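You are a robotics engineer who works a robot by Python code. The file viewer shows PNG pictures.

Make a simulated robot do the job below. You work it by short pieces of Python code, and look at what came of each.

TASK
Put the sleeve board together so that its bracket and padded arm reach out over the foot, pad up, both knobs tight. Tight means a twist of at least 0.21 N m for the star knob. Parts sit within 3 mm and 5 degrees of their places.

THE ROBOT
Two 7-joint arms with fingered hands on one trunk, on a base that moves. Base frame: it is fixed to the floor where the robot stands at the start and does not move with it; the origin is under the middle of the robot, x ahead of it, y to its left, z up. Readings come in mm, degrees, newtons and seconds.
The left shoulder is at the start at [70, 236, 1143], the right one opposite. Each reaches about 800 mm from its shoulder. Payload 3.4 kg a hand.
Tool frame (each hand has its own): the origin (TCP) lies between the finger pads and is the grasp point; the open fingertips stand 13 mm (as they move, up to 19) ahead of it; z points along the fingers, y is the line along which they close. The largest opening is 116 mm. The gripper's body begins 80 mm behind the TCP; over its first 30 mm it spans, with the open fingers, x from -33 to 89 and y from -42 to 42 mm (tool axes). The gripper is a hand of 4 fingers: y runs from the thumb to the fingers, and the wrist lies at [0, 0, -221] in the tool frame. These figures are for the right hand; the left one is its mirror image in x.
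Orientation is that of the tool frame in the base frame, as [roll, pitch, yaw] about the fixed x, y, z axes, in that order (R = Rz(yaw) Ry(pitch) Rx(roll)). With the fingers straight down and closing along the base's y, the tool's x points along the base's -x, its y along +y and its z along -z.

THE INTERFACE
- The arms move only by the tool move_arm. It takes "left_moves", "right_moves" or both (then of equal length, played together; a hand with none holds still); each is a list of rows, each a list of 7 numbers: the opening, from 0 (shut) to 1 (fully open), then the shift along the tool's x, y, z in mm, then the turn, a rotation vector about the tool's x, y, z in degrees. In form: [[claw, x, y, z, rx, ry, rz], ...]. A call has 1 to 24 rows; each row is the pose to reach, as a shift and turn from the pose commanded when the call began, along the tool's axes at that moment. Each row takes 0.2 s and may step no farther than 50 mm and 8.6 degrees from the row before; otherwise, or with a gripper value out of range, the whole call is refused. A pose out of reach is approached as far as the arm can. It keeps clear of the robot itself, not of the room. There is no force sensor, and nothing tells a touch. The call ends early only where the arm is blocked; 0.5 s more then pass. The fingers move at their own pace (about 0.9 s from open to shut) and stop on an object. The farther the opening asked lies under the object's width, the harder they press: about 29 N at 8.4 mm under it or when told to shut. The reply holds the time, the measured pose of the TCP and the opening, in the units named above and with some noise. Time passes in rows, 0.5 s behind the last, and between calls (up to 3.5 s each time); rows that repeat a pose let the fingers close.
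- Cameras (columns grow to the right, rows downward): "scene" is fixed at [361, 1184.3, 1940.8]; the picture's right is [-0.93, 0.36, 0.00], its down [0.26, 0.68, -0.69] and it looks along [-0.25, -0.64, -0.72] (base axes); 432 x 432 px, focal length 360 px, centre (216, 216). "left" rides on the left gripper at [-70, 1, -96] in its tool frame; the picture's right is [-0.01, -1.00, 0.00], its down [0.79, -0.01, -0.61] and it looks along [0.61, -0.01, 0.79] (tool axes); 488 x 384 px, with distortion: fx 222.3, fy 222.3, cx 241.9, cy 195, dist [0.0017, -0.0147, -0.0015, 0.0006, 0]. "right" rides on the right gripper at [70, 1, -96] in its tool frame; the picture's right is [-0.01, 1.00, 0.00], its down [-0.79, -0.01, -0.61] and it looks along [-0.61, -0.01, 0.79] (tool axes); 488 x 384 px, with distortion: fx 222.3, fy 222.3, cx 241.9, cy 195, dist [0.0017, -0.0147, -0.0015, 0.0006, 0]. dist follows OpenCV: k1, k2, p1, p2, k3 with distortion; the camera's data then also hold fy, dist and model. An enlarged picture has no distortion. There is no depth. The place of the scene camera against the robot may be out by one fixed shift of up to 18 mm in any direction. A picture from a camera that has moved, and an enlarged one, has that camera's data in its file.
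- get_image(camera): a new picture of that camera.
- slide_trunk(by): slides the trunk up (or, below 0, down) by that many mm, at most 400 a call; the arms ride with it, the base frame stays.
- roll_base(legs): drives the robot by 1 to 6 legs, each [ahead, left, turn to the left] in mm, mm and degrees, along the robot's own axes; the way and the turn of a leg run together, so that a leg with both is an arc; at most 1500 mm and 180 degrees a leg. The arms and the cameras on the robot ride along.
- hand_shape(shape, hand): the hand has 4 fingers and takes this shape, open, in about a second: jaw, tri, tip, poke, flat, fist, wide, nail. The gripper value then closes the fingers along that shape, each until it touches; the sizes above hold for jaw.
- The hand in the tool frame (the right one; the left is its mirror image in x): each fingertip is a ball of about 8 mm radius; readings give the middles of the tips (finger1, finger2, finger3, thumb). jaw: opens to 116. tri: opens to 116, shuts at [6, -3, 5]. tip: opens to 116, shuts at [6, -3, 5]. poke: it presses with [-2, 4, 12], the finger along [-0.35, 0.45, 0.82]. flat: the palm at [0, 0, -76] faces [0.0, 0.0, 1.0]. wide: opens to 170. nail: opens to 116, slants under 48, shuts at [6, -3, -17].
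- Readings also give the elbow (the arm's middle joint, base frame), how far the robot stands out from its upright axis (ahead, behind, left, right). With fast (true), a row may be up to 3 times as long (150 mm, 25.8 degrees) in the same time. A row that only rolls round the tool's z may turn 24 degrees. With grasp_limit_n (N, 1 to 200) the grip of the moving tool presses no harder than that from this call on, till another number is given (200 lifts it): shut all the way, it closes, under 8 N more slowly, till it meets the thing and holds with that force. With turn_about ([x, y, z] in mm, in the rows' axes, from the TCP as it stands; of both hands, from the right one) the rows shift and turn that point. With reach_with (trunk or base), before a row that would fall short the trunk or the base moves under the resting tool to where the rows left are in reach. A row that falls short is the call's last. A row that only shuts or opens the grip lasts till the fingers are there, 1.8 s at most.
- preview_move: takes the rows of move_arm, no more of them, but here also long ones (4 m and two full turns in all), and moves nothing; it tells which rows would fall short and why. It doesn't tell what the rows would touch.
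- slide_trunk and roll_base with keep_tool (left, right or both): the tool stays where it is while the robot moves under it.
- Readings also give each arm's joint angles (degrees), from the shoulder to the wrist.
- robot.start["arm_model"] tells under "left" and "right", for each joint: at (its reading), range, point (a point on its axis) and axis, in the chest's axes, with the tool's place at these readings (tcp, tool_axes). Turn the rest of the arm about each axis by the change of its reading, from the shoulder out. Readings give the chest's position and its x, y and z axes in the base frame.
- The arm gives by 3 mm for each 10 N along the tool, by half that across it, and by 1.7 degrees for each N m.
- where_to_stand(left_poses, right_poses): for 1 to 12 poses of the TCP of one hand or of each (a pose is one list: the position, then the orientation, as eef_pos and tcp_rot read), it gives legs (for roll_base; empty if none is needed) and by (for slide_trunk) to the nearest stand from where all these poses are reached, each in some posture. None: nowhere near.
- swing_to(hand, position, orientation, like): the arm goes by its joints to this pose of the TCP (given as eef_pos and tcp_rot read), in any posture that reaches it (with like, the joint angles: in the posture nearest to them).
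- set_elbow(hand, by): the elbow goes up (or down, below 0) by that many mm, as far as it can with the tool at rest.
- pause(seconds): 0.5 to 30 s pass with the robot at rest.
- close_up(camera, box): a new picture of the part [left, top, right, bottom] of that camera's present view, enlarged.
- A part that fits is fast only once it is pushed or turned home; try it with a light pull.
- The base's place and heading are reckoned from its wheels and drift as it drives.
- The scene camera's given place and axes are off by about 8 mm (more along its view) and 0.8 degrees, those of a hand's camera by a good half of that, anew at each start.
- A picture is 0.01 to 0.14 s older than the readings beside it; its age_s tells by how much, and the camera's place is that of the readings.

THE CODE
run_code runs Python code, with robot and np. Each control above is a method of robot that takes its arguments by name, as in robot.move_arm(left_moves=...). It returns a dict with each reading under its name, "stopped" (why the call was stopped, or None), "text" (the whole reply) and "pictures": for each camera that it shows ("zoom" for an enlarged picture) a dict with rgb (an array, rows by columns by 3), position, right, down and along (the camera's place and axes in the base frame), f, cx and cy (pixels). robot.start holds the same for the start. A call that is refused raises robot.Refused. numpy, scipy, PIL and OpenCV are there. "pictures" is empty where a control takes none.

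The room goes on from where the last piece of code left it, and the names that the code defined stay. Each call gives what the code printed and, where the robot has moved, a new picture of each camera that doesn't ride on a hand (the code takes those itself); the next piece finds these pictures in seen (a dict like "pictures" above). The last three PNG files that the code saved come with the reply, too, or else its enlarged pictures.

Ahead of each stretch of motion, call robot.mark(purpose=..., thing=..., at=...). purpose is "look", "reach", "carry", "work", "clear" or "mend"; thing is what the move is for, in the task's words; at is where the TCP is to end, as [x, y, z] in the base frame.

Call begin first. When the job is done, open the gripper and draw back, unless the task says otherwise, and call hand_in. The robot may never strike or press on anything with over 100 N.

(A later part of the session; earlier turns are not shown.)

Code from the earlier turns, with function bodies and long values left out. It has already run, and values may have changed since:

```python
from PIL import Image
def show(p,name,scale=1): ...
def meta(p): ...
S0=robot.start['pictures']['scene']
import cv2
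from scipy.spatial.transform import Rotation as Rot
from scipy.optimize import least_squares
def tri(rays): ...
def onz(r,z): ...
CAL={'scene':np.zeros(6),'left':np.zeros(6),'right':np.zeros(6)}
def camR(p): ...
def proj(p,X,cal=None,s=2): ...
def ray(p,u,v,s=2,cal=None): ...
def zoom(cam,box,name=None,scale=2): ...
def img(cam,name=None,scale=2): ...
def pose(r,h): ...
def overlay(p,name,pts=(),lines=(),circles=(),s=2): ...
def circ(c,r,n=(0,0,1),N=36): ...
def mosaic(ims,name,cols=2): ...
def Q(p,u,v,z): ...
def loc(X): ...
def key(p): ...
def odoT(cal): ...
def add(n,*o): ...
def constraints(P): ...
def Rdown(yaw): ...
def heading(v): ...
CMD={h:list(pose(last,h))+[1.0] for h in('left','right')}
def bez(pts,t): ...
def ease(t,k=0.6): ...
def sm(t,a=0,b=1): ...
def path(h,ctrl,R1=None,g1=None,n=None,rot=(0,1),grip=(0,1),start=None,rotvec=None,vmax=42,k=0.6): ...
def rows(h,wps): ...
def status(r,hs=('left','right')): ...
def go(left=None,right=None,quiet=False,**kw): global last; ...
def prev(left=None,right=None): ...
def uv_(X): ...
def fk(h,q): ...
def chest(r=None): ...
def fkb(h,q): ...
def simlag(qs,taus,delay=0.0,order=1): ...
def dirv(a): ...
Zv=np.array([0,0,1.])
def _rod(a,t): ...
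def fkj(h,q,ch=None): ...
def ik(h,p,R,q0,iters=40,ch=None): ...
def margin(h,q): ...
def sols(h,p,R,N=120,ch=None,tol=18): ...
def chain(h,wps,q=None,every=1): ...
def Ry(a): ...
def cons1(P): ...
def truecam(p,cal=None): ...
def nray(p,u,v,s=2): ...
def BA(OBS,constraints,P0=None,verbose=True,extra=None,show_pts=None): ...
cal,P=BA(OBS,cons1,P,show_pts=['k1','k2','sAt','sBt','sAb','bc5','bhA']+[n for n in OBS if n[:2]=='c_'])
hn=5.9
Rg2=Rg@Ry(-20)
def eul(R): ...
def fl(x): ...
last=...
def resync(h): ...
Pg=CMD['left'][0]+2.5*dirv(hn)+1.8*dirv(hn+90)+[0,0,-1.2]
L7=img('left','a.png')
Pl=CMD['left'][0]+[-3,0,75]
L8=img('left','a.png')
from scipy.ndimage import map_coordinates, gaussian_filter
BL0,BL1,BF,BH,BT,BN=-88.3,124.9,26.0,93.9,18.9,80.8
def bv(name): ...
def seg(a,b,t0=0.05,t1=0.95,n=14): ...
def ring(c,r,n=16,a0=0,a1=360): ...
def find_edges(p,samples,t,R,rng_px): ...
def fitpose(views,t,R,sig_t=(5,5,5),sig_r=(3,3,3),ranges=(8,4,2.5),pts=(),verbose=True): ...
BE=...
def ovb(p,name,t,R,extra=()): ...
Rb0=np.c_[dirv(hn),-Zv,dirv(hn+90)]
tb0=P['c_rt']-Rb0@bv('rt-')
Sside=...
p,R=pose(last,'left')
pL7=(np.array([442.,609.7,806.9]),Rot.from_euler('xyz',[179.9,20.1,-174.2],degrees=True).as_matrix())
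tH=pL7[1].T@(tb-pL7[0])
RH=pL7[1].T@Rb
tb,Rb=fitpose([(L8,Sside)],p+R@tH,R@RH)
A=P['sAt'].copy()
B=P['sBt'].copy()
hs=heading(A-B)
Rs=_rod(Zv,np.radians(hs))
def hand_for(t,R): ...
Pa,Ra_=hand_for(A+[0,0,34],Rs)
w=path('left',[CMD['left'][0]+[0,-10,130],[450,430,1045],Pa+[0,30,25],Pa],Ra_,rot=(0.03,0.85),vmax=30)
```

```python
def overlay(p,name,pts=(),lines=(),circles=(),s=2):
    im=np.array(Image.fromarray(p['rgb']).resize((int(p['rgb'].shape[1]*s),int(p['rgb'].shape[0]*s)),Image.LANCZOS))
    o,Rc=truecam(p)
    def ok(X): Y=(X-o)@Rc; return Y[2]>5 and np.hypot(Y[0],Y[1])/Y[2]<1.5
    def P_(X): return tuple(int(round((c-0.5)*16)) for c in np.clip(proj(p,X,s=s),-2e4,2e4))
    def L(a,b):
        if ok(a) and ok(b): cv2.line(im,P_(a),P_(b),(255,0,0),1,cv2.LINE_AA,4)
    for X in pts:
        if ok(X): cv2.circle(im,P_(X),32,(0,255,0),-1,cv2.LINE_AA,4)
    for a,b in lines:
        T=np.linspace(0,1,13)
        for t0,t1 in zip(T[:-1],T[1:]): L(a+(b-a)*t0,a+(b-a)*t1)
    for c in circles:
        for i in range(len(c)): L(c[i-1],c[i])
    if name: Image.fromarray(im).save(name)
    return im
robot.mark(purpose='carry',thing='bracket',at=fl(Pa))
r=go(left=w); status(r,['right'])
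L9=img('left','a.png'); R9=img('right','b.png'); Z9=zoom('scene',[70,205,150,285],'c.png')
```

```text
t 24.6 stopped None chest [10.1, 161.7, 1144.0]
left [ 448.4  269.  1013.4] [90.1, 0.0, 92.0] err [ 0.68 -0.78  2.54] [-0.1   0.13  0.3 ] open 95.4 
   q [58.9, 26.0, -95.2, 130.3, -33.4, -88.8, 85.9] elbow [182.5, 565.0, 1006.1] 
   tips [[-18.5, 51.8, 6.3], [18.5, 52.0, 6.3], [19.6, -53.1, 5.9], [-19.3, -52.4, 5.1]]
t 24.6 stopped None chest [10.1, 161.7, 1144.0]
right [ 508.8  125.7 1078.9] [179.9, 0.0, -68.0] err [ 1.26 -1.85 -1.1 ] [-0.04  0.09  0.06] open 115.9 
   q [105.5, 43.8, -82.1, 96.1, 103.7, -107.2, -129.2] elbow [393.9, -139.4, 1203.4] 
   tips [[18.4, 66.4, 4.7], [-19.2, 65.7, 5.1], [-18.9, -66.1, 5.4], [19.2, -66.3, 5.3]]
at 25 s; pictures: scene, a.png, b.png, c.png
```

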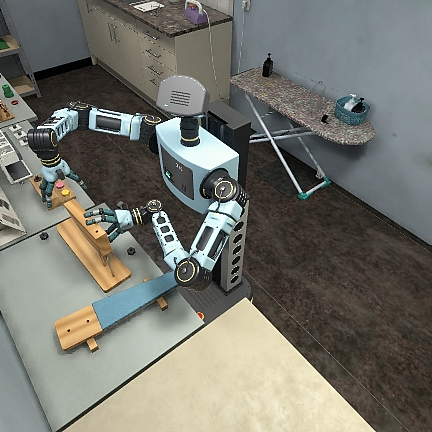

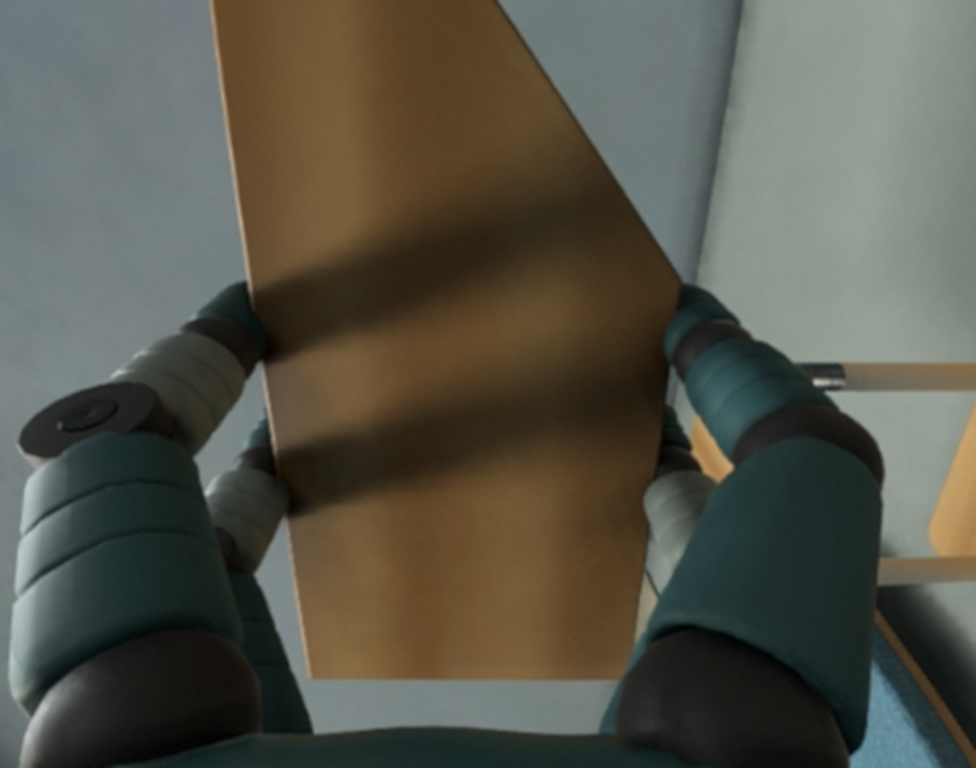

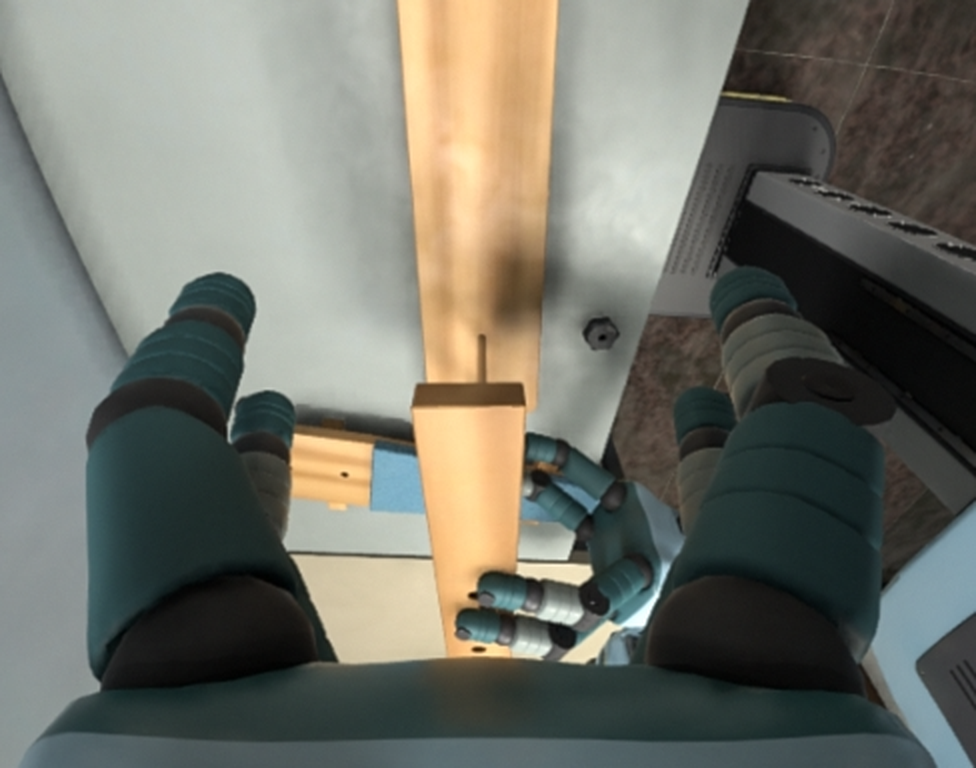

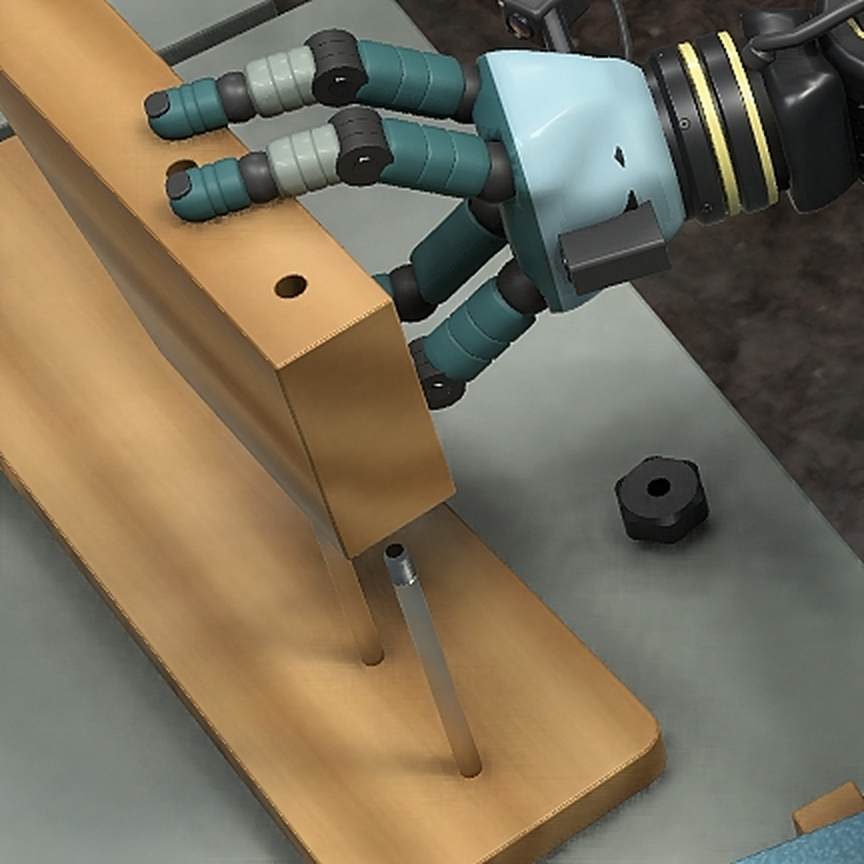

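```python
def stud_samples(p,c,z0,z1,n=10,r=4.0):
    o,_=truecam(p); v=np.r_[c[:2]-o[:2],0]; dist=np.linalg.norm(v); v/=dist; s=np.cross(Zv,v)
    a=np.sqrt(1-(r/dist)**2)
    return [(np.r_[c[:2],z]+sg*r*a*s-v*r*r/dist,Zv) for z in np.linspace(z0,z1,n) for sg in(-1,1)]
def blob(p,X,rad_mm,dark=True):
    # centre of a dark hole (or bright disc) near the predicted place, in 2x pixel coordinates
    a=proj(p,X,s=1); o,Rc=truecam(p); rp=rad_mm*p['f']/((X-o)@Rc[:,2])
    g=p['rgb'].astype(float).mean(2); g=g if dark else 255-g
    yy,xx=np.mgrid[:g.shape[0],:g.shape[1]]+0.5
    for k in (2.0,1.6,1.5):
        m=np.hypot(xx-a[0],yy-a[1])<rp*k; lo,hi=np.percentile(g[m],[6,75]); th=lo+0.6*(hi-lo)
        wgt=np.clip((th-g)/(0.15*(hi-lo))+0.5,0,1)*m; a=np.array([(wgt*xx).sum(),(wgt*yy).sum()])/wgt.sum()
    return a*2
def fitjoint(views,t,R,statics=(),spts=(),pts=(),sig_t=(5,5,5),sig_r=(3,3,3),ranges=(8,4,2.5),camsig={'left':(1.5,.2),'right':(1.5,.15)},verbose=True):
    t0,R0=np.array(t,float),R.copy()
    allp=[v[0] for v in list(views)+list(statics)+list(spts)+list(pts)]
    gs=sorted({key(p) for p in allp if p['cam']!='scene'}); x=np.zeros(6+6*len(gs))
    def TR(x):
        for i,g in enumerate(gs): CAL[g]=x[6+6*i:12+6*i]
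        return t0+x[:3],Rot.from_rotvec(np.radians(x[3:6])).as_matrix()@R0
    for rp in ranges:
        E=[(p,1,find_edges(p,S,*TR(x),rp)) for p,S in views]+[(p,0,find_edges(p,S,np.zeros(3),np.eye(3),rp)) for p,S in statics]
        E=[(p,mv,np.array([e[0] for e in es]),np.array([e[1] for e in es]),np.array([e[2] for e in es])) for p,mv,es in E if len(es)>1]
        def res(x,split=False):
            t,R=TR(x); r=[((proj(p,X@R.T+t if mv else X,s=1)-m)*n).sum(1)/0.8 for p,mv,X,m,n in E]
            r+=[(proj(p,R@X+t)-[u,v])/(2*sg) for p,X,u,v,sg in pts]+[(proj(p,X)-[u,v])/(2*sg) for p,X,u,v,sg in spts]
            if split: return r
            return np.concatenate(r+[x[:3]/sig_t,x[3:6]/sig_r]+[x[6+6*i:12+6*i]/np.repeat(camsig[g[0]],3) for i,g in enumerate(gs)])
        s=least_squares(res,x,loss='soft_l1',f_scale=1.0); x=s.x
    if verbose:
        print('shift',x[:6],'sd',np.sqrt(np.diag(np.linalg.inv(s.jac.T@s.jac)))[:6]); print('  cams',[(g[0],x[6+6*i:12+6*i]) for i,g in enumerate(gs)])
        print('  med resid',[(len(a),round(float(np.median(np.abs(a))),2)) for a in res(x,True)])
    return TR(x)
def report(t,R,sp=63.8):
    es=(A-B)*[1,1,0]; es/=np.linalg.norm(es); ns=np.cross(Zv,es)
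    for nm,X,S in(('A',t,A),('B',t+R@[-sp,0,0],B)): d=X-S; print(' hole',nm,'along %.2f across %.2f above %.2f'%(d@es,d@ns,d[2]))
    rv=np.degrees(Rot.from_matrix(R@Rs.T).as_rotvec()); print(' roll %.2f pitch %.2f yaw %.2f'%(rv@es,rv@ns,rv[2]))
p,R=pose(last,'left'); tb,Rb=p+R@tH,R@RH
Z9a=zoom('scene',[78,215,128,265]); Z9b=zoom('scene',[60,190,110,240])
R9a=zoom('right',[180,155,320,265]); R9b=zoom('right',[190,260,290,340])
L9a=zoom('left',[380,160,488,300])
ims=[overlay(q_,None,lines=[(Rb@bv(a)+tb,Rb@bv(b)+tb) for a,b in BE],circles=[circ(Rb@np.array([x,0,BH])+tb,5,Rb[:,2]) for x in(0,-63.8)],pts=[A,B,P['k1'],P['sAb'],P['sBb']],s=1) for q_ in(R9a,R9b,Z9a,Z9b)]
mosaic([np.pad(a,((0,432-a.shape[0]),(0,488-a.shape[1]),(0,0))) for a in ims],'a.png')
overlay(L9a,'b.png',lines=[(a,a-[0,0,120]) for a in(A,B)])
report(tb,Rb)
```

```text
hole A along 0.99 across 0.22 above 36.53
 hole B along 1.04 across -0.11 above 36.44
 roll -0.16 pitch -0.04 yaw 0.30
at 25 s; pictures: a.png, b.png
```

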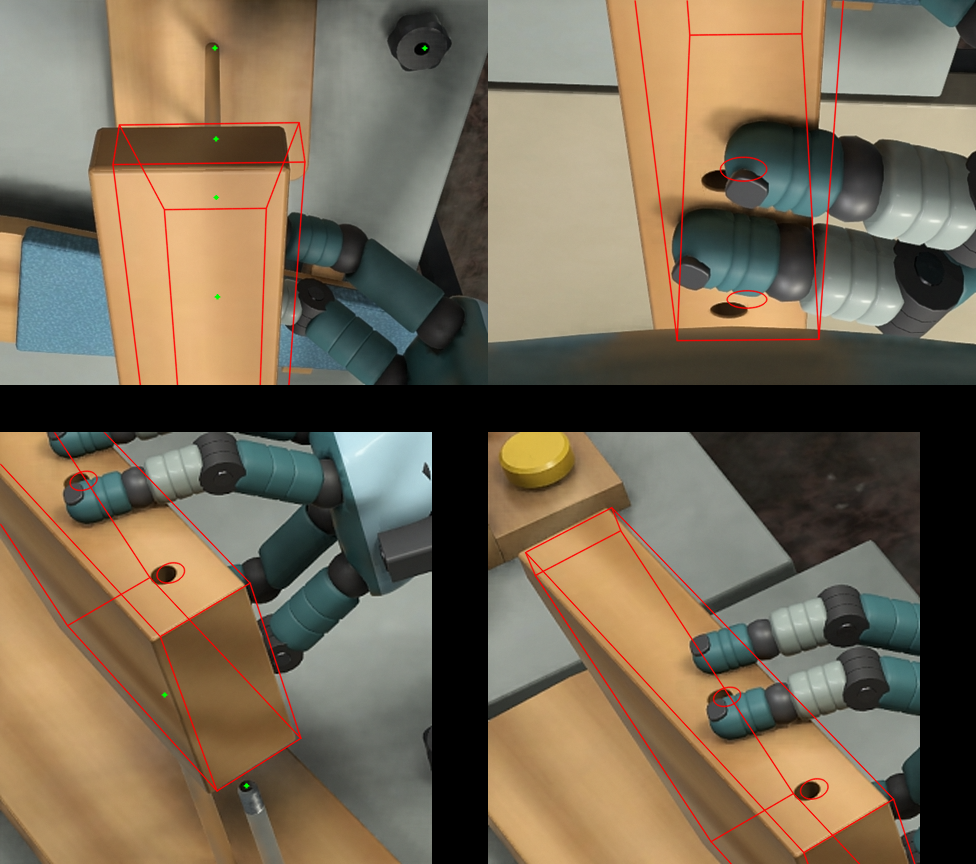

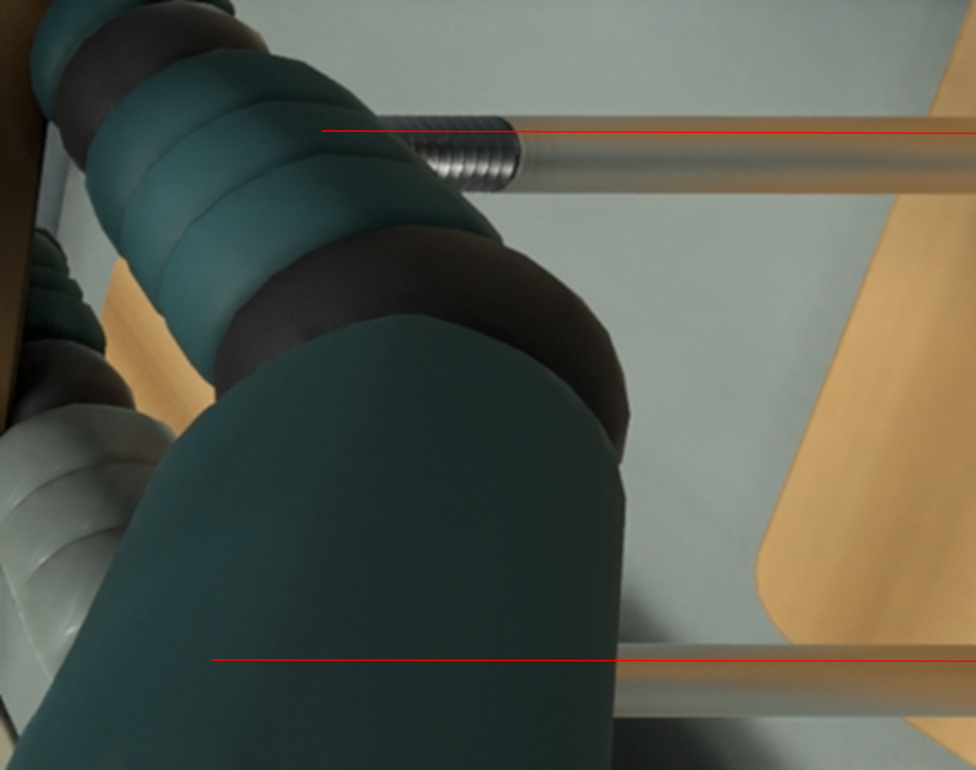

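```python
hB=np.array([-63.7,0,BH])
k1R=blob(R9a,P['k1']+[1.5,0,0],4.3); print(k1R/2)
pts=[(R9a,bv('nt+'),180,338,3),(R9a,bv('nt-'),578,332,3),(R9b,hB,482,620,0.7),(Z9a,hB,330,284,0.7),(Z9a,bv('rb+'),424,722,2),(Z9a,bv('rt-'),494,304,2)]
spts=[(R9a,P['k1'],*k1R,0.4)]
tb1,Rb1=fitjoint([(L9,Sside)],tb,Rb,spts=spts,pts=pts,statics=[(L9a,stud_samples(L9a,A,870,908)+stud_samples(L9a,B,845,875))],ranges=(14,5,3)); report(tb1,Rb1)
views=[(L9,Sside),
 (R9a,seg('nt+','rt+',0.02,0.4)+seg('nt-','rt-',0.02,0.4)+seg('nb+','nb-',0.1,0.9,8)),
 (R9b,seg('nt+','rt+',0.35,0.85)+ring(hB,5)),
 (Z9a,seg('rb+','rb-',0.1,0.9,8)+seg('rt-','rb-')+seg('rb+','fb+')+seg('rt-','nt-',0.02,0.22,8)+ring(hB,5)),
 (Z9b,seg('nt-','rt-',0.03,0.35)+seg('nt+','nt-',0.1,0.9,6)+seg('nb+','fb+',0.1,0.9))]
statics=[(L9a,stud_samples(L9a,A,870,908)+stud_samples(L9a,B,845,875)),(R9a,stud_samples(R9a,A,812,860))]
tb2,Rb2=fitjoint(views,tb1,Rb1,statics=statics,spts=spts,ranges=(14,4,2.5)[1:],pts=[]) if False else (None,None)
```

```text
[422.05  48.8 ]
shift [ 1.82  1.87  1.43  0.25 -0.12 -0.23] sd [0.42 0.44 0.53 0.2  0.23 0.21]
  cams [('left', array([ 0.56, -2.19,  3.24,  0.22, -0.13, -0.2 ])), ('right', array([-2.26,  0.12, -0.33, -0.07, -0.11,  0.06]))]
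  med resid [(48, 0.14), (38, 0.54), (2, 0.74), (2, 0.48), (2, 0.05), (2, 0.27), (2, 0.38), (2, 0.79), (2, 0.17)]
 hole A along -0.06 across 2.61 above 37.96
 hole B along -0.01 across 2.54 above 38.07
 roll 0.04 pitch 0.15 yaw 0.06
at 25 s; pictures: none, as the robot has not moved
```

```python
for g in (key(L9),key(R9)): CAL.pop(g,None)
print(key(L9),key(L9a),key(R9),key(R9a),key(R9b)); print(last['left_eef_pos'],L9['position'],L9a['position'])
```

```text
('left', np.float64(354.8), np.float64(197.3), np.float64(1013.1)) ('left', np.float64(354.8), np.float64(197.3), np.float64(1013.1)) ('right', np.float64(534.5), np.float64(62.8), np.float64(1175.5)) ('right', np.float64(534.5), np.float64(62.8), np.float64(1175.5)) ('right', np.float64(534.5), np.float64(62.8), np.float64(1175.5))
[448.4, 269.0, 1013.4] [ 354.8  197.3 1013.1] [ 354.8  197.3 1013.1]
at 25 s; pictures: none, as the robot has not moved
```

```python
def fitjoint(views,t,R,statics=(),spts=(),pts=(),sig_t=(5,5,5),sig_r=(3,3,3),ranges=(8,4,2.5),camsig={'left':(1.5,.2),'right':(1.5,.15)},verbose=True):
    t0,R0=np.array(t,float),R.copy()
    allp=[v[0] for v in list(views)+list(statics)+list(spts)+list(pts)]
    gs=sorted({key(p) for p in allp if p['cam']!='scene'}); x=np.concatenate([np.zeros(6)]+[CAL.get(g,np.zeros(6)) for g in gs])
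    def TR(x):
        for i,g in enumerate(gs): CAL[g]=x[6+6*i:12+6*i]
        return t0+x[:3],Rot.from_rotvec(np.radians(x[3:6])).as_matrix()@R0
    for rp in ranges:
        t,R=TR(x)
        E=[(p,1,find_edges(p,S,t,R,rp)) for p,S in views]+[(p,0,find_edges(p,S,np.zeros(3),np.eye(3),rp)) for p,S in statics]
        E=[(p,mv,np.array([e[0] for e in es]),np.array([e[1] for e in es]),np.array([e[2] for e in es])) for p,mv,es in E if len(es)>1]
        def res(x,split=False):
            t,R=TR(x); r=[((proj(p,X@R.T+t if mv else X,s=1)-m)*n).sum(1)/0.8 for p,mv,X,m,n in E]
            r+=[(proj(p,R@X+t)-[u,v])/(2*sg) for p,X,u,v,sg in pts]+[(proj(p,X)-[u,v])/(2*sg) for p,X,u,v,sg in spts]
            if split: return r
            return np.concatenate(r+[x[:3]/sig_t,x[3:6]/sig_r]+[x[6+6*i:12+6*i]/np.repeat(camsig[g[0]],3) for i,g in enumerate(gs)])
        s=least_squares(res,x,loss='soft_l1',f_scale=1.0); x=s.x
    if verbose:
        print('shift',x[:6],'sd',np.sqrt(np.diag(np.linalg.inv(s.jac.T@s.jac)))[:6]); print('  cams',[(g[0],x[6+6*i:12+6*i]) for i,g in enumerate(gs)])
        print('  resid (n, median, 85%)',[(len(a),round(float(np.median(np.abs(a))),2),round(float(np.percentile(np.abs(a),85)),2)) for a in res(x,True)])
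    return TR(x)
tb1,Rb1=fitjoint([(L9,Sside)],tb,Rb,spts=spts,pts=pts,statics=statics[:1],ranges=(14,5,3),verbose=False)
tb2,Rb2=fitjoint(views,tb1,Rb1,statics=statics,spts=spts,ranges=(4,3,2.5)); report(tb2,Rb2)
def ovall(ps,t,R,name):
    ims=[overlay(q_,None,lines=[(R@bv(a)+t,R@bv(b)+t) for a,b in BE]+[(a,a-[0,0,124]) for a in(A,B)],circles=[circ(R@np.array([x,0,BH])+t,5,R[:,2]) for x in(0,-63.8)],pts=[A,B,P['k1']],s=1) for q_ in ps]
    mosaic([np.pad(a,((0,432-a.shape[0]),(0,488-a.shape[1]),(0,0))) for a in ims],name)
ovall((R9a,R9b,Z9a,Z9b),tb2,Rb2,'a.png'); ovall((L9,L9a),tb2,Rb2,'b.png')
```

```text
shift [ 1.3   0.16  0.36 -0.08 -0.77  0.18] sd [0.1  0.31 0.32 0.07 0.08 0.05]
  cams [('left', array([ 0.55, -1.57,  4.05, -0.  ,  0.03, -0.35])), ('right', array([-1.5 ,  2.73, -1.12, -0.07, -0.22,  0.58]))]
  resid (n, median, 85%) [(48, 0.26, 0.71), (20, 0.22, 1.35), (19, 0.6, 1.05), (43, 0.38, 1.13), (28, 0.78, 1.09), (39, 0.5, 0.62), (20, 0.23, 0.6), (2, 1.8, 2.56)]
 hole A along 0.28 across 3.87 above 38.32
 hole B along 0.33 across 3.60 above 38.02
 roll 0.72 pitch -0.22 yaw 0.24
at 25 s; pictures: a.png, b.png
```

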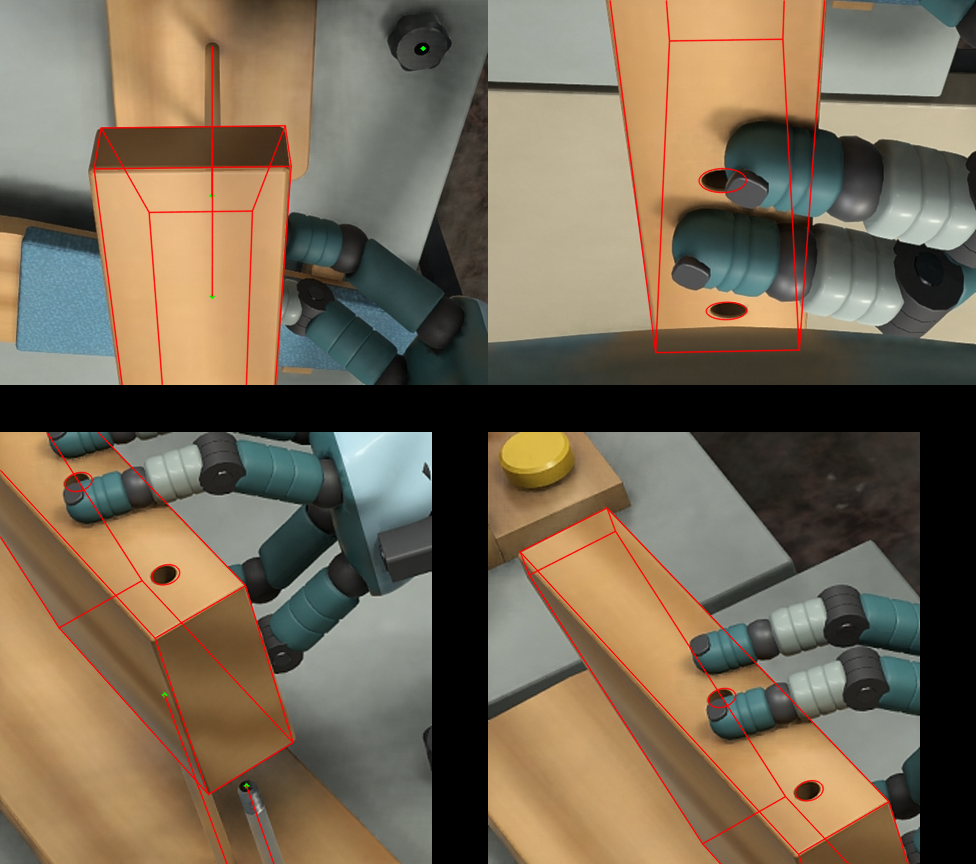

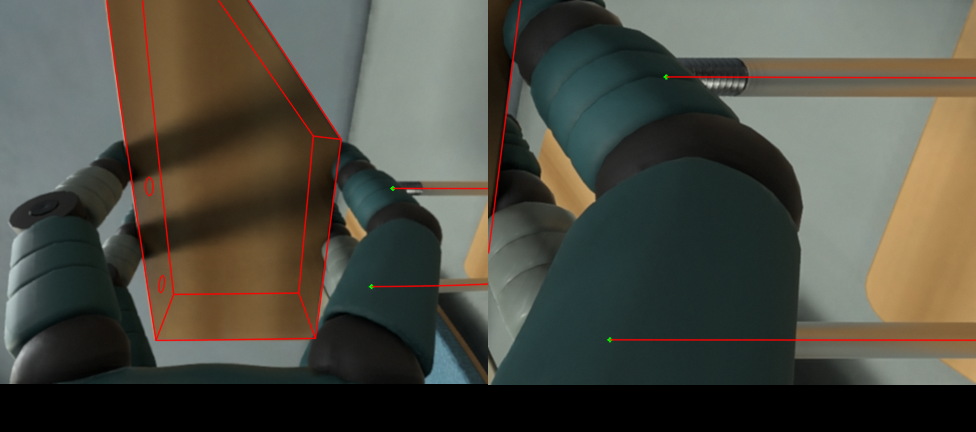

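```python
Z9c=zoom('scene',[90,226,122,262],'a.png')
overlay(Z9c,'b.png',lines=[(Rb2@bv(a)+tb2,Rb2@bv(b)+tb2) for a,b in BE]+[(a,a-[0,0,124]) for a in(A,B)],pts=[B])
print(meta({k:v for k,v in Z9c.items() if k[0]!='_'}))
```

```text
{'position': array([ 361. , 1184.3, 1940.8]), 'right': array([-0.93,  0.36,  0.  ]), 'down': array([ 0.26,  0.68, -0.69]), 'along': array([-0.25, -0.64, -0.72]), 'f': 4317.8, 'cx': 1536.0, 'cy': -120.0, 'age_s': 0.091, 'cam': 'scene'}
at 25 s; pictures: a.png, b.png
```

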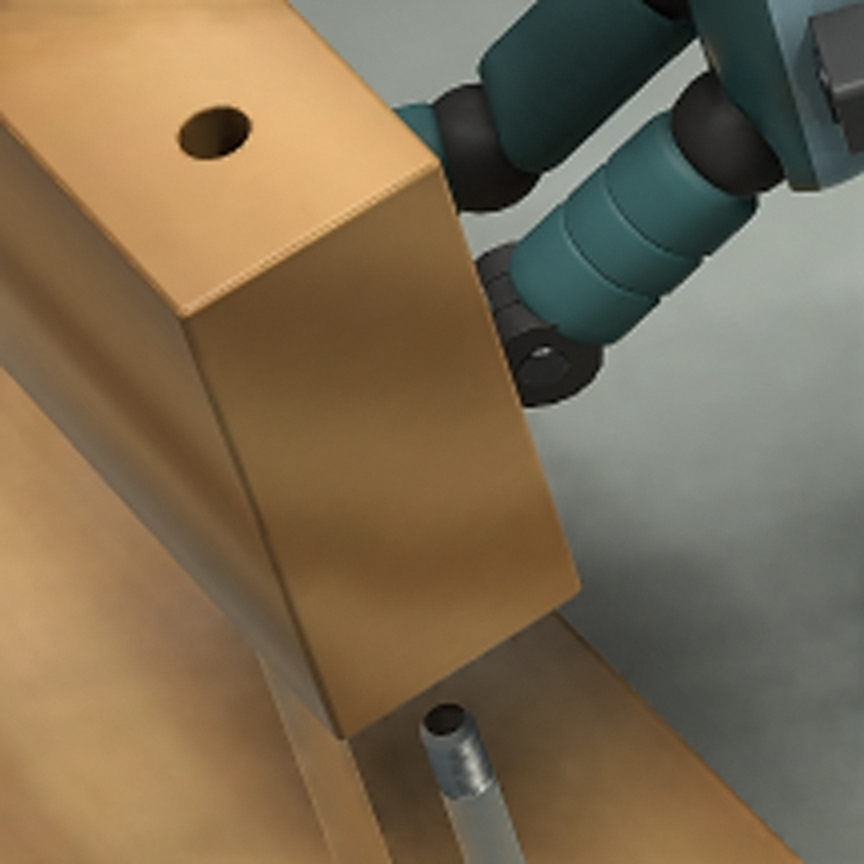

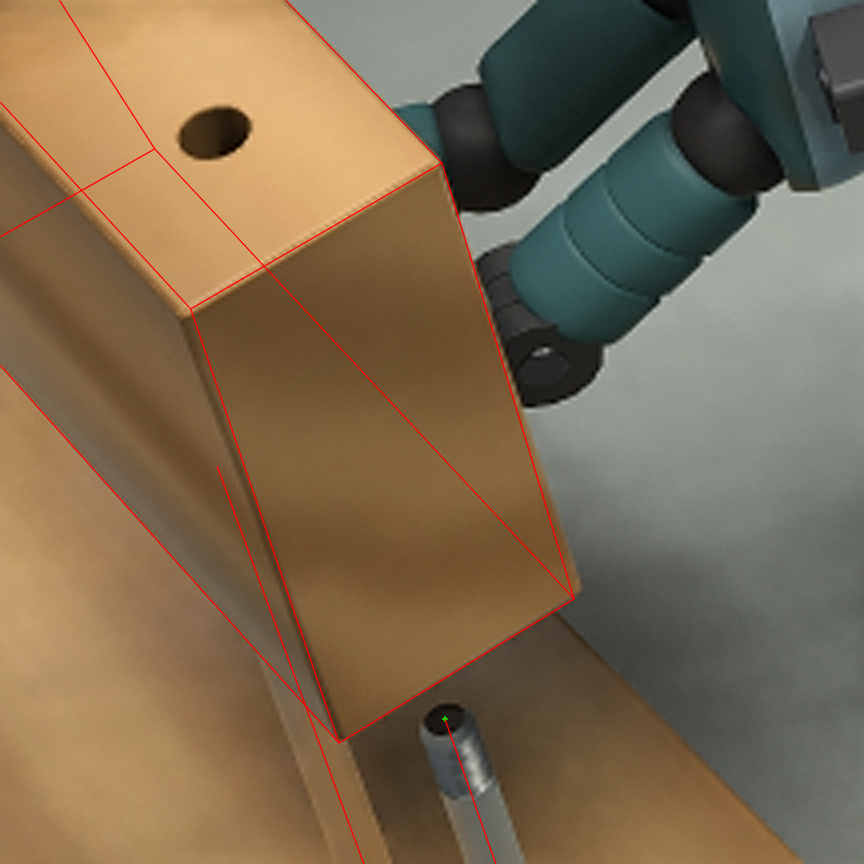

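```python
BT=19.3
for g in (key(L9),key(R9)): CAL.pop(g,None)
Sside=seg('rt-','nt-',0.04,0.25,6)+seg('rt-','nt-',0.56,0.8,10)+seg('rb-','rt-',0.1,0.95)+seg('fb-','nb-',0.05,0.5)+seg('rb-','fb-',0.15,0.45,6)
pts=[(R9a,bv('nt+'),177,338,2),(R9a,bv('nt-'),580,332,2),(R9b,hB,482,620,0.5),(Z9c,hB,215,132.5,0.5),(Z9c,bv('rt+'),184,319,1),(Z9c,bv('rt-'),439,162,1),(Z9c,bv('rb+'),342,743,1),(Z9c,bv('rb-'),583,591,1)]
spts=[(R9a,P['k1'],*k1R,0.5),(R9a,P['sAb'],425,96,1.0)]
tb1,Rb1=fitjoint([(L9,Sside)],tb,Rb,spts=spts,pts=pts,statics=statics,ranges=(14,5,3)); report(tb1,Rb1)
views=[(L9,Sside),(Z9b,seg('nt-','rt-',0.03,0.35)+seg('nt+','nt-',0.1,0.9,6)+seg('nb+','fb+',0.1,0.9)),(R9a,seg('nt+','rt+',0.02,0.2,6)+seg('nt-','rt-',0.02,0.2,6))]
tb2,Rb2=fitjoint(views,tb1,Rb1,statics=statics,spts=spts,pts=pts,ranges=(4,3,2.5)); report(tb2,Rb2)
```

```text
shift [ 2.11  1.89  1.66  0.04  0.06 -0.15] sd [0.3  0.36 0.41 0.16 0.13 0.17]
  cams [('left', array([ 0.53, -2.01,  3.59,  0.14, -0.11, -0.22])), ('right', array([-1.66,  0.83,  0.13, -0.17, -0.07,  0.08]))]
  resid (n, median, 85%) [(47, 0.22, 0.47), (38, 0.51, 0.66), (20, 0.25, 0.32), (2, 0.64, 0.98), (2, 0.71, 0.72), (2, 0.08, 0.1), (2, 0.55, 0.78), (2, 1.87, 2.75), (2, 0.34, 0.47), (2, 0.25, 0.31), (2, 0.75, 0.9), (2, 0.41, 0.5), (2, 0.27, 0.29)]
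 hole A along 0.02 across 2.89 above 38.19
 hole B along 0.07 across 2.73 above 38.17
 roll -0.20 pitch 0.02 yaw 0.14
shift [ 0.63 -0.69 -0.37 -0.1  -0.37  0.12] sd [0.15 0.37 0.35 0.09 0.11 0.06]
  cams [('left', array([-0.13, -1.65,  3.26,  0.11, -0.  , -0.59])), ('right', array([-1.75,  1.57, -1.87, -0.04, -0.06,  0.19]))]
  resid (n, median, 85%) [(47, 0.4, 0.72), (34, 0.56, 1.3), (12, 0.83, 1.09), (38, 0.46, 0.57), (20, 0.28, 0.47), (2, 0.29, 0.46), (2, 0.47, 0.69), (2, 0.59, 1.0), (2, 1.06, 1.32), (2, 1.79, 2.86), (2, 0.48, 0.58), (2, 0.75, 1.05), (2, 1.63, 1.97), (2, 1.95, 2.35), (2, 0.48, 0.63)]
 hole A along 0.90 across 3.22 above 37.82
 hole B along 0.95 across 2.92 above 37.54
 roll 0.10 pitch -0.20 yaw 0.27
at 25 s; pictures: none, as the robot has not moved
```

```python
es=dirv(hs); ns=dirv(hs+90)
def delta(h,along=0,across=0,up=0,roll=0,pitch=0,yaw=0,about=None):
    p,R,g=CMD[h]; Q_=Rot.from_rotvec(np.radians(roll*es+pitch*ns+yaw*Zv)).as_matrix(); c=p if about is None else about
    return c+Q_@(p-c)+along*es+across*ns+up*Zv,Q_@R
tbp,Rbp=(tb1+tb2)/2,Rb1
p_,R_=delta('left',-0.5,-2.95,-33,roll=0.1,yaw=-0.2)
p0=CMD['left'][0]
r=go(left=path('left',[np.r_[p_[:2],p0[2]-8],p_],R_,n=5,k=0.9))
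def bracket_views(tb,Rb):
    L=img('left'); La_=zoom('left',[380,160,488,300])
    c=proj(S0,Rb@np.array([-80,0,45])+tb,s=1); Zc_=zoom('scene',[c[0]-20,c[1]-20,c[0]+20,c[1]+20])
    c=proj(S0,Rb@np.array([60,0,70])+tb,s=1); Zb_=zoom('scene',[c[0]-25,c[1]-25,c[0]+25,c[1]+25])
    Rf=img('right'); c=proj(Rf,Rb@np.array([125,0,90])+tb,s=1); Ra_=zoom('right',[180,150,320,260])
    c=proj(Rf,Rb@np.array([-30,0,BH])+tb,s=1); Rb_=zoom('right',[c[0]-45,c[1]-36,c[0]+45,c[1]+36])
    return L,La_,Zc_,Zb_,Ra_,Rb_
S0['cam']='scene'
tb3=tbp+(p_-p0); Rb3=Rs.copy()
L10,L10a,Z10c,Z10b,R10a,R10b=bracket_views(tb3,Rb3)
show(Z10c,'a.png',2); ovall((R10a,R10b,Z10c,Z10b),tb3,Rb3,'b.png'); ovall((L10,L10a),tb3,Rb3,'c.png')
```

```text
t 26.1 stopped None chest [9.4, 162.2, 1143.0]
left [444.8 271.4 978.8] [90.1, -0.1, 91.5] err [0.   2.25 0.94] [-0.03  0.23 -0.  ] open 95.4 
   q [56.7, 26.8, -99.1, 127.4, -38.3, -87.0, 90.0] elbow [175.3, 562.3, 999.3] 
   tips [[-18.5, 51.8, 6.3], [18.5, 52.0, 6.3], [19.6, -53.1, 5.9], [-19.3, -52.4, 5.1]]
at 26 s; pictures: scene, a.png, b.png, c.png
```

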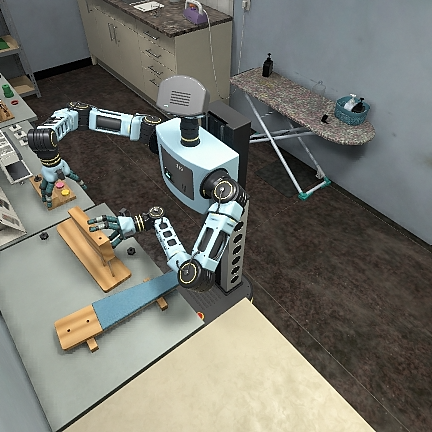

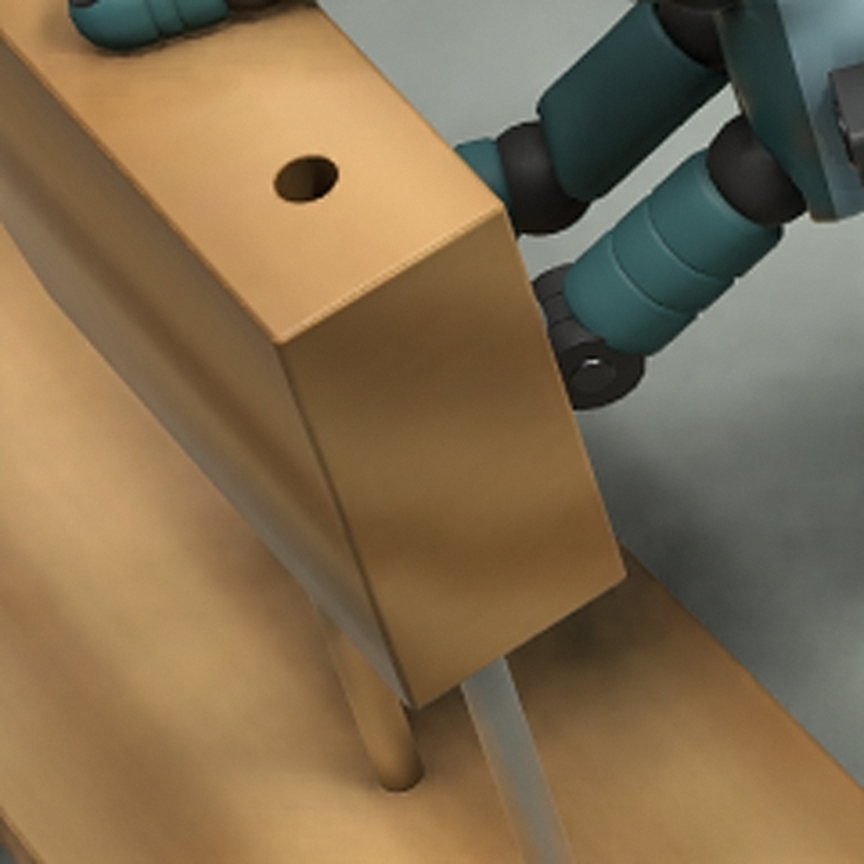

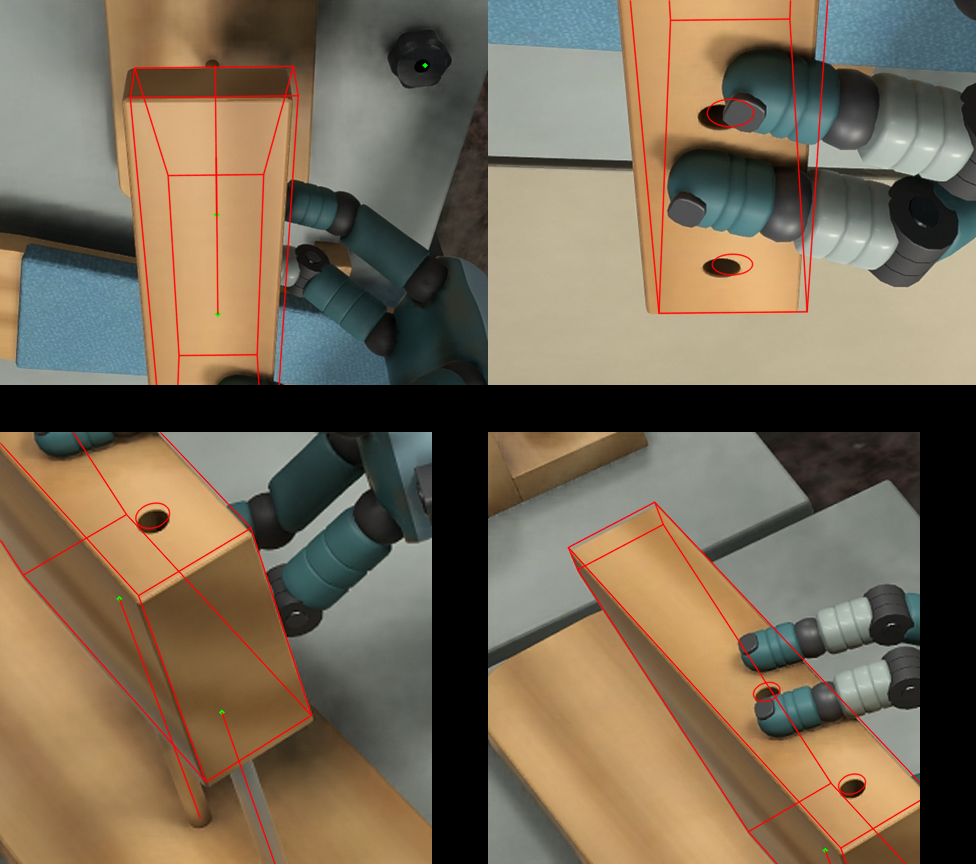

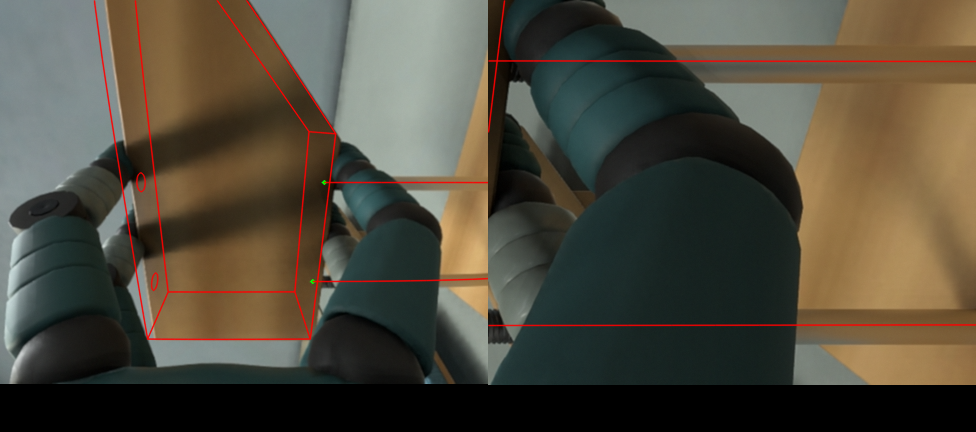

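```python
k1R=blob(R10a,P['k1']+[1.5,0,0],4.3); print(k1R/2)
pts=[(R10a,bv('nt+'),123*2,99*2,2),(R10a,bv('nt-'),294*2,98*2,2),(R10b,hB,(721.5-488)*2,267*2,0.5),(Z10c,hB,306.5,179,0.5),(Z10c,bv('rt+'),278,346,1),(Z10c,bv('rt-'),503,206,1),(Z10c,bv('rb+'),415,711,1),(Z10c,bv('rb-'),628,575,1)]
spts=[(R10a,P['k1'],*k1R,0.5),(R10a,P['sAb'],425,132,1.5)]
statics=[(L10a,stud_samples(L10a,A,850,893)+stud_samples(L10a,B,815,845))]
CAL[key(L10)]=np.array([0,0,3.,0,0,0])
tb1,Rb1=fitjoint([(L10,Sside)],tb3+[0,0.5,-0.5],Rb3,spts=spts,pts=pts,statics=statics,ranges=(9,5,3),camsig={'left':(2.5,.2),'right':(1.5,.15)}); report(tb1,Rb1)
views=[(L10,Sside),(Z10b,seg('nt-','rt-',0.03,0.35)+seg('nt+','nt-',0.1,0.9,6)+seg('nb+','fb+',0.1,0.9))]
tb2,Rb2=fitjoint(views,tb1,Rb1,statics=statics,spts=spts,pts=pts,ranges=(4,3,2.5),camsig={'left':(2.5,.2),'right':(1.5,.15)}); report(tb2,Rb2)
ovall((L10,L10a),tb1,Rb1,'c.png')
```

```text
[422.09  65.92]
shift [-0.58  1.28 -0.17 -0.06  0.28 -0.32] sd [0.33 0.4  0.42 0.17 0.15 0.19]
  cams [('left', array([-1.27, -0.97,  2.61,  0.08, -0.2 , -0.24])), ('right', array([-1.55,  0.57, -0.04, -0.14, -0.03,  0.09]))]
  resid (n, median, 85%) [(47, 0.26, 0.52), (36, 0.4, 0.8), (2, 0.6, 0.83), (2, 0.81, 1.0), (2, 0.03, 0.05), (2, 0.28, 0.45), (2, 1.52, 2.42), (2, 0.18, 0.3), (2, 0.19, 0.26), (2, 1.1, 1.42), (2, 0.16, 0.2), (2, 0.32, 0.34)]
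 hole A along -1.90 across 0.23 above 4.33
 hole B along -1.85 across 0.58 above 4.34
 roll -0.29 pitch 0.05 yaw -0.32
shift [ 0.63  0.35  0.48  0.06 -0.41  0.07] sd [0.16 0.35 0.34 0.09 0.11 0.06]
  cams [('left', array([-1.01, -0.81,  3.31, -0.  , -0.15, -0.2 ])), ('right', array([-1.47,  0.97,  0.7 , -0.19, -0.07,  0.15]))]
  resid (n, median, 85%) [(48, 0.2, 0.45), (34, 0.74, 1.14), (36, 0.43, 0.79), (2, 0.73, 0.82), (2, 0.87, 1.07), (2, 0.05, 0.07), (2, 0.4, 0.47), (2, 1.73, 2.91), (2, 0.46, 0.48), (2, 0.99, 1.35), (2, 2.3, 2.31), (2, 0.22, 0.34), (2, 0.37, 0.51)]
 hole A along -2.00 across 0.94 above 4.82
 hole B along -1.95 across 1.22 above 4.72
 roll 0.12 pitch -0.04 yaw -0.25
at 26 s; pictures: c.png
```

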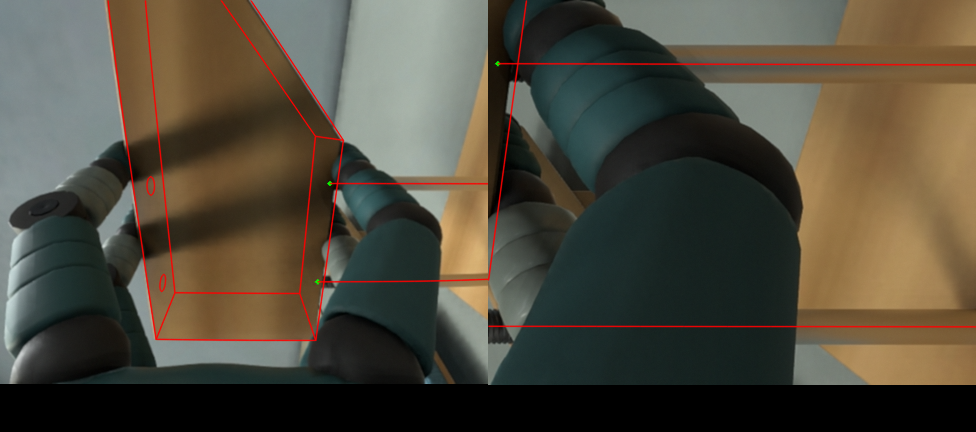

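```python
p0=CMD['left'][0].copy()
p_,R_=delta('left',1.9,-0.6,-2,yaw=0.25)
r=go(left=[(p_,R_,0)])
tb3=(tb1+tb2)/2+(p_-p0); Rb3=Rs.copy()
L11,L11a,Z11c,Z11b,R11a,R11b=bracket_views(tb3,Rb3)
show(Z11c,'a.png',2)
import copy
def track(p_old,uv,p_new,half=22,search=30):
    # template match of a feature between two pictures (2x coordinates in and out)
    f=lambda p:cv2.resize(p['rgb'],None,fx=2,fy=2,interpolation=cv2.INTER_CUBIC).astype(np.float32)
    a,b=f(p_old),f(p_new); u,v=int(round(uv[0])),int(round(uv[1]))
    o,d=ray(p_old,u,v); 
    gu=(u/2-p_old['cx'])/p_old['f']*p_new['f']*2+2*p_new['cx']; gv=(v/2-p_old['cy'])/p_old['f']*p_new['f']*2+2*p_new['cy']; gu,gv=int(round(gu)),int(round(gv))
    T=a[v-half:v+half,u-half:u+half]; x0,y0=max(0,gu-half-search),max(0,gv-half-search)
    M=cv2.matchTemplate(b[y0:gv+half+search,x0:gu+half+search],T,cv2.TM_CCOEFF_NORMED); j,i=np.unravel_index(M.argmax(),M.shape)
    sub=lambda m:0.5*(m[0]-m[2])/(m[0]-2*m[1]+m[2]) if len(m)==3 else 0
    return x0+i+half+sub(M[j,i-1:i+2])+uv[0]-u,y0+j+half+sub(M[j-1:j+2,i])+uv[1]-v
mp={id(R10a):R11a,id(R10b):R11b,id(Z10c):Z11c}
pts11=[(mp[id(p)],X,*track(p,(u,v),mp[id(p)]),sg) for p,X,u,v,sg in pts]
print([np.round(a[2:4],1) for a in pts11])
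spts=[(R11a,P['k1'],*blob(R11a,P['k1']+[1.5,0,0],4.3),0.5)]
statics=[(L11a,stud_samples(L11a,A,850,890)+stud_samples(L11a,B,815,843))]
CAL[key(L11)]=np.array([0,0,3.,0,0,0])
tb1,Rb1=fitjoint([(L11,Sside)],tb3,Rb3,spts=spts,pts=pts11,statics=statics,ranges=(9,5,3),camsig={'left':(2.5,.2),'right':(1.5,.15)}); report(tb1,Rb1)
views=[(L11,Sside),(Z11b,seg('nt-','rt-',0.03,0.35)+seg('nt+','nt-',0.1,0.9,6)+seg('nb+','fb+',0.1,0.9))]
tb2,Rb2=fitjoint(views,tb1,Rb1,statics=statics,spts=spts,pts=pts11,ranges=(4,3,2.5),camsig={'left':(2.5,.2),'right':(1.5,.15)}); report(tb2,Rb2)
```

```text
t 27.1 stopped None chest [9.3, 162.1, 1143.0]
left [445.9 268.8 977.5] [89.9, 0.1, 91.9] err [0.95 1.64 1.64] [-0.23  0.02  0.15] open 95.4 
   q [56.3, 25.8, -99.2, 126.3, -38.8, -87.4, 90.3] elbow [170.8, 561.5, 994.3] 
   tips [[-18.5, 51.8, 6.3], [18.5, 52.0, 6.3], [19.6, -53.1, 5.9], [-19.3, -52.4, 5.1]]
[array([244.1, 168. ]), array([587.4, 166. ]), array([481.2, 526. ]), array([301. , 178.6]), array([273.8, 345.1]), array([497.9, 205.3]), array([412.3, 708.2]), array([622.6, 572.3])]
shift [ 0.68 -1.53 -1.06 -0.27  0.37  0.01] sd [0.34 0.65 0.65 0.18 0.15 0.18]
  cams [('left', array([ 1.39, -3.33,  3.65,  0.  ,  0.14,  0.03])), ('right', array([-0.01,  0.98, -0.9 , -0.26,  0.27, -0.1 ]))]
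  resid (n, median, 85%) [(47, 0.17, 0.37), (2, 0.97, 1.29), (2, 0.37, 0.59), (2, 0.24, 0.3), (2, 0.47, 0.47), (2, 1.33, 2.25), (2, 0.38, 0.6), (2, 0.19, 0.31), (2, 0.57, 0.7), (2, 0.31, 0.51)]
 hole A along 1.62 across 0.04 above 1.51
 hole B along 1.67 across 0.04 above 1.34
 roll -0.44 pitch -0.11 yaw 0.01
shift [ 0.42  1.23  1.09  0.21 -0.48 -0.06] sd [0.16 0.37 0.37 0.09 0.12 0.07]
  cams [('left', array([ 1.16, -2.01,  4.34,  0.11,  0.  , -0.11])), ('right', array([-0.26,  1.48,  1.68, -0.41,  0.1 , -0.07]))]
  resid (n, median, 85%) [(48, 0.16, 0.38), (34, 0.75, 1.25), (25, 0.44, 0.59), (2, 1.68, 2.19), (2, 0.34, 0.39), (2, 0.2, 0.34), (2, 1.04, 1.48), (2, 1.86, 2.91), (2, 0.7, 0.72), (2, 1.31, 1.74), (2, 2.13, 2.35), (2, 0.49, 0.54)]
 hole A along 0.63 across 0.90 above 2.60
 hole B along 0.68 across 0.96 above 2.45
 roll 0.07 pitch -0.10 yaw -0.06
at 27 s; pictures: scene, a.png
```

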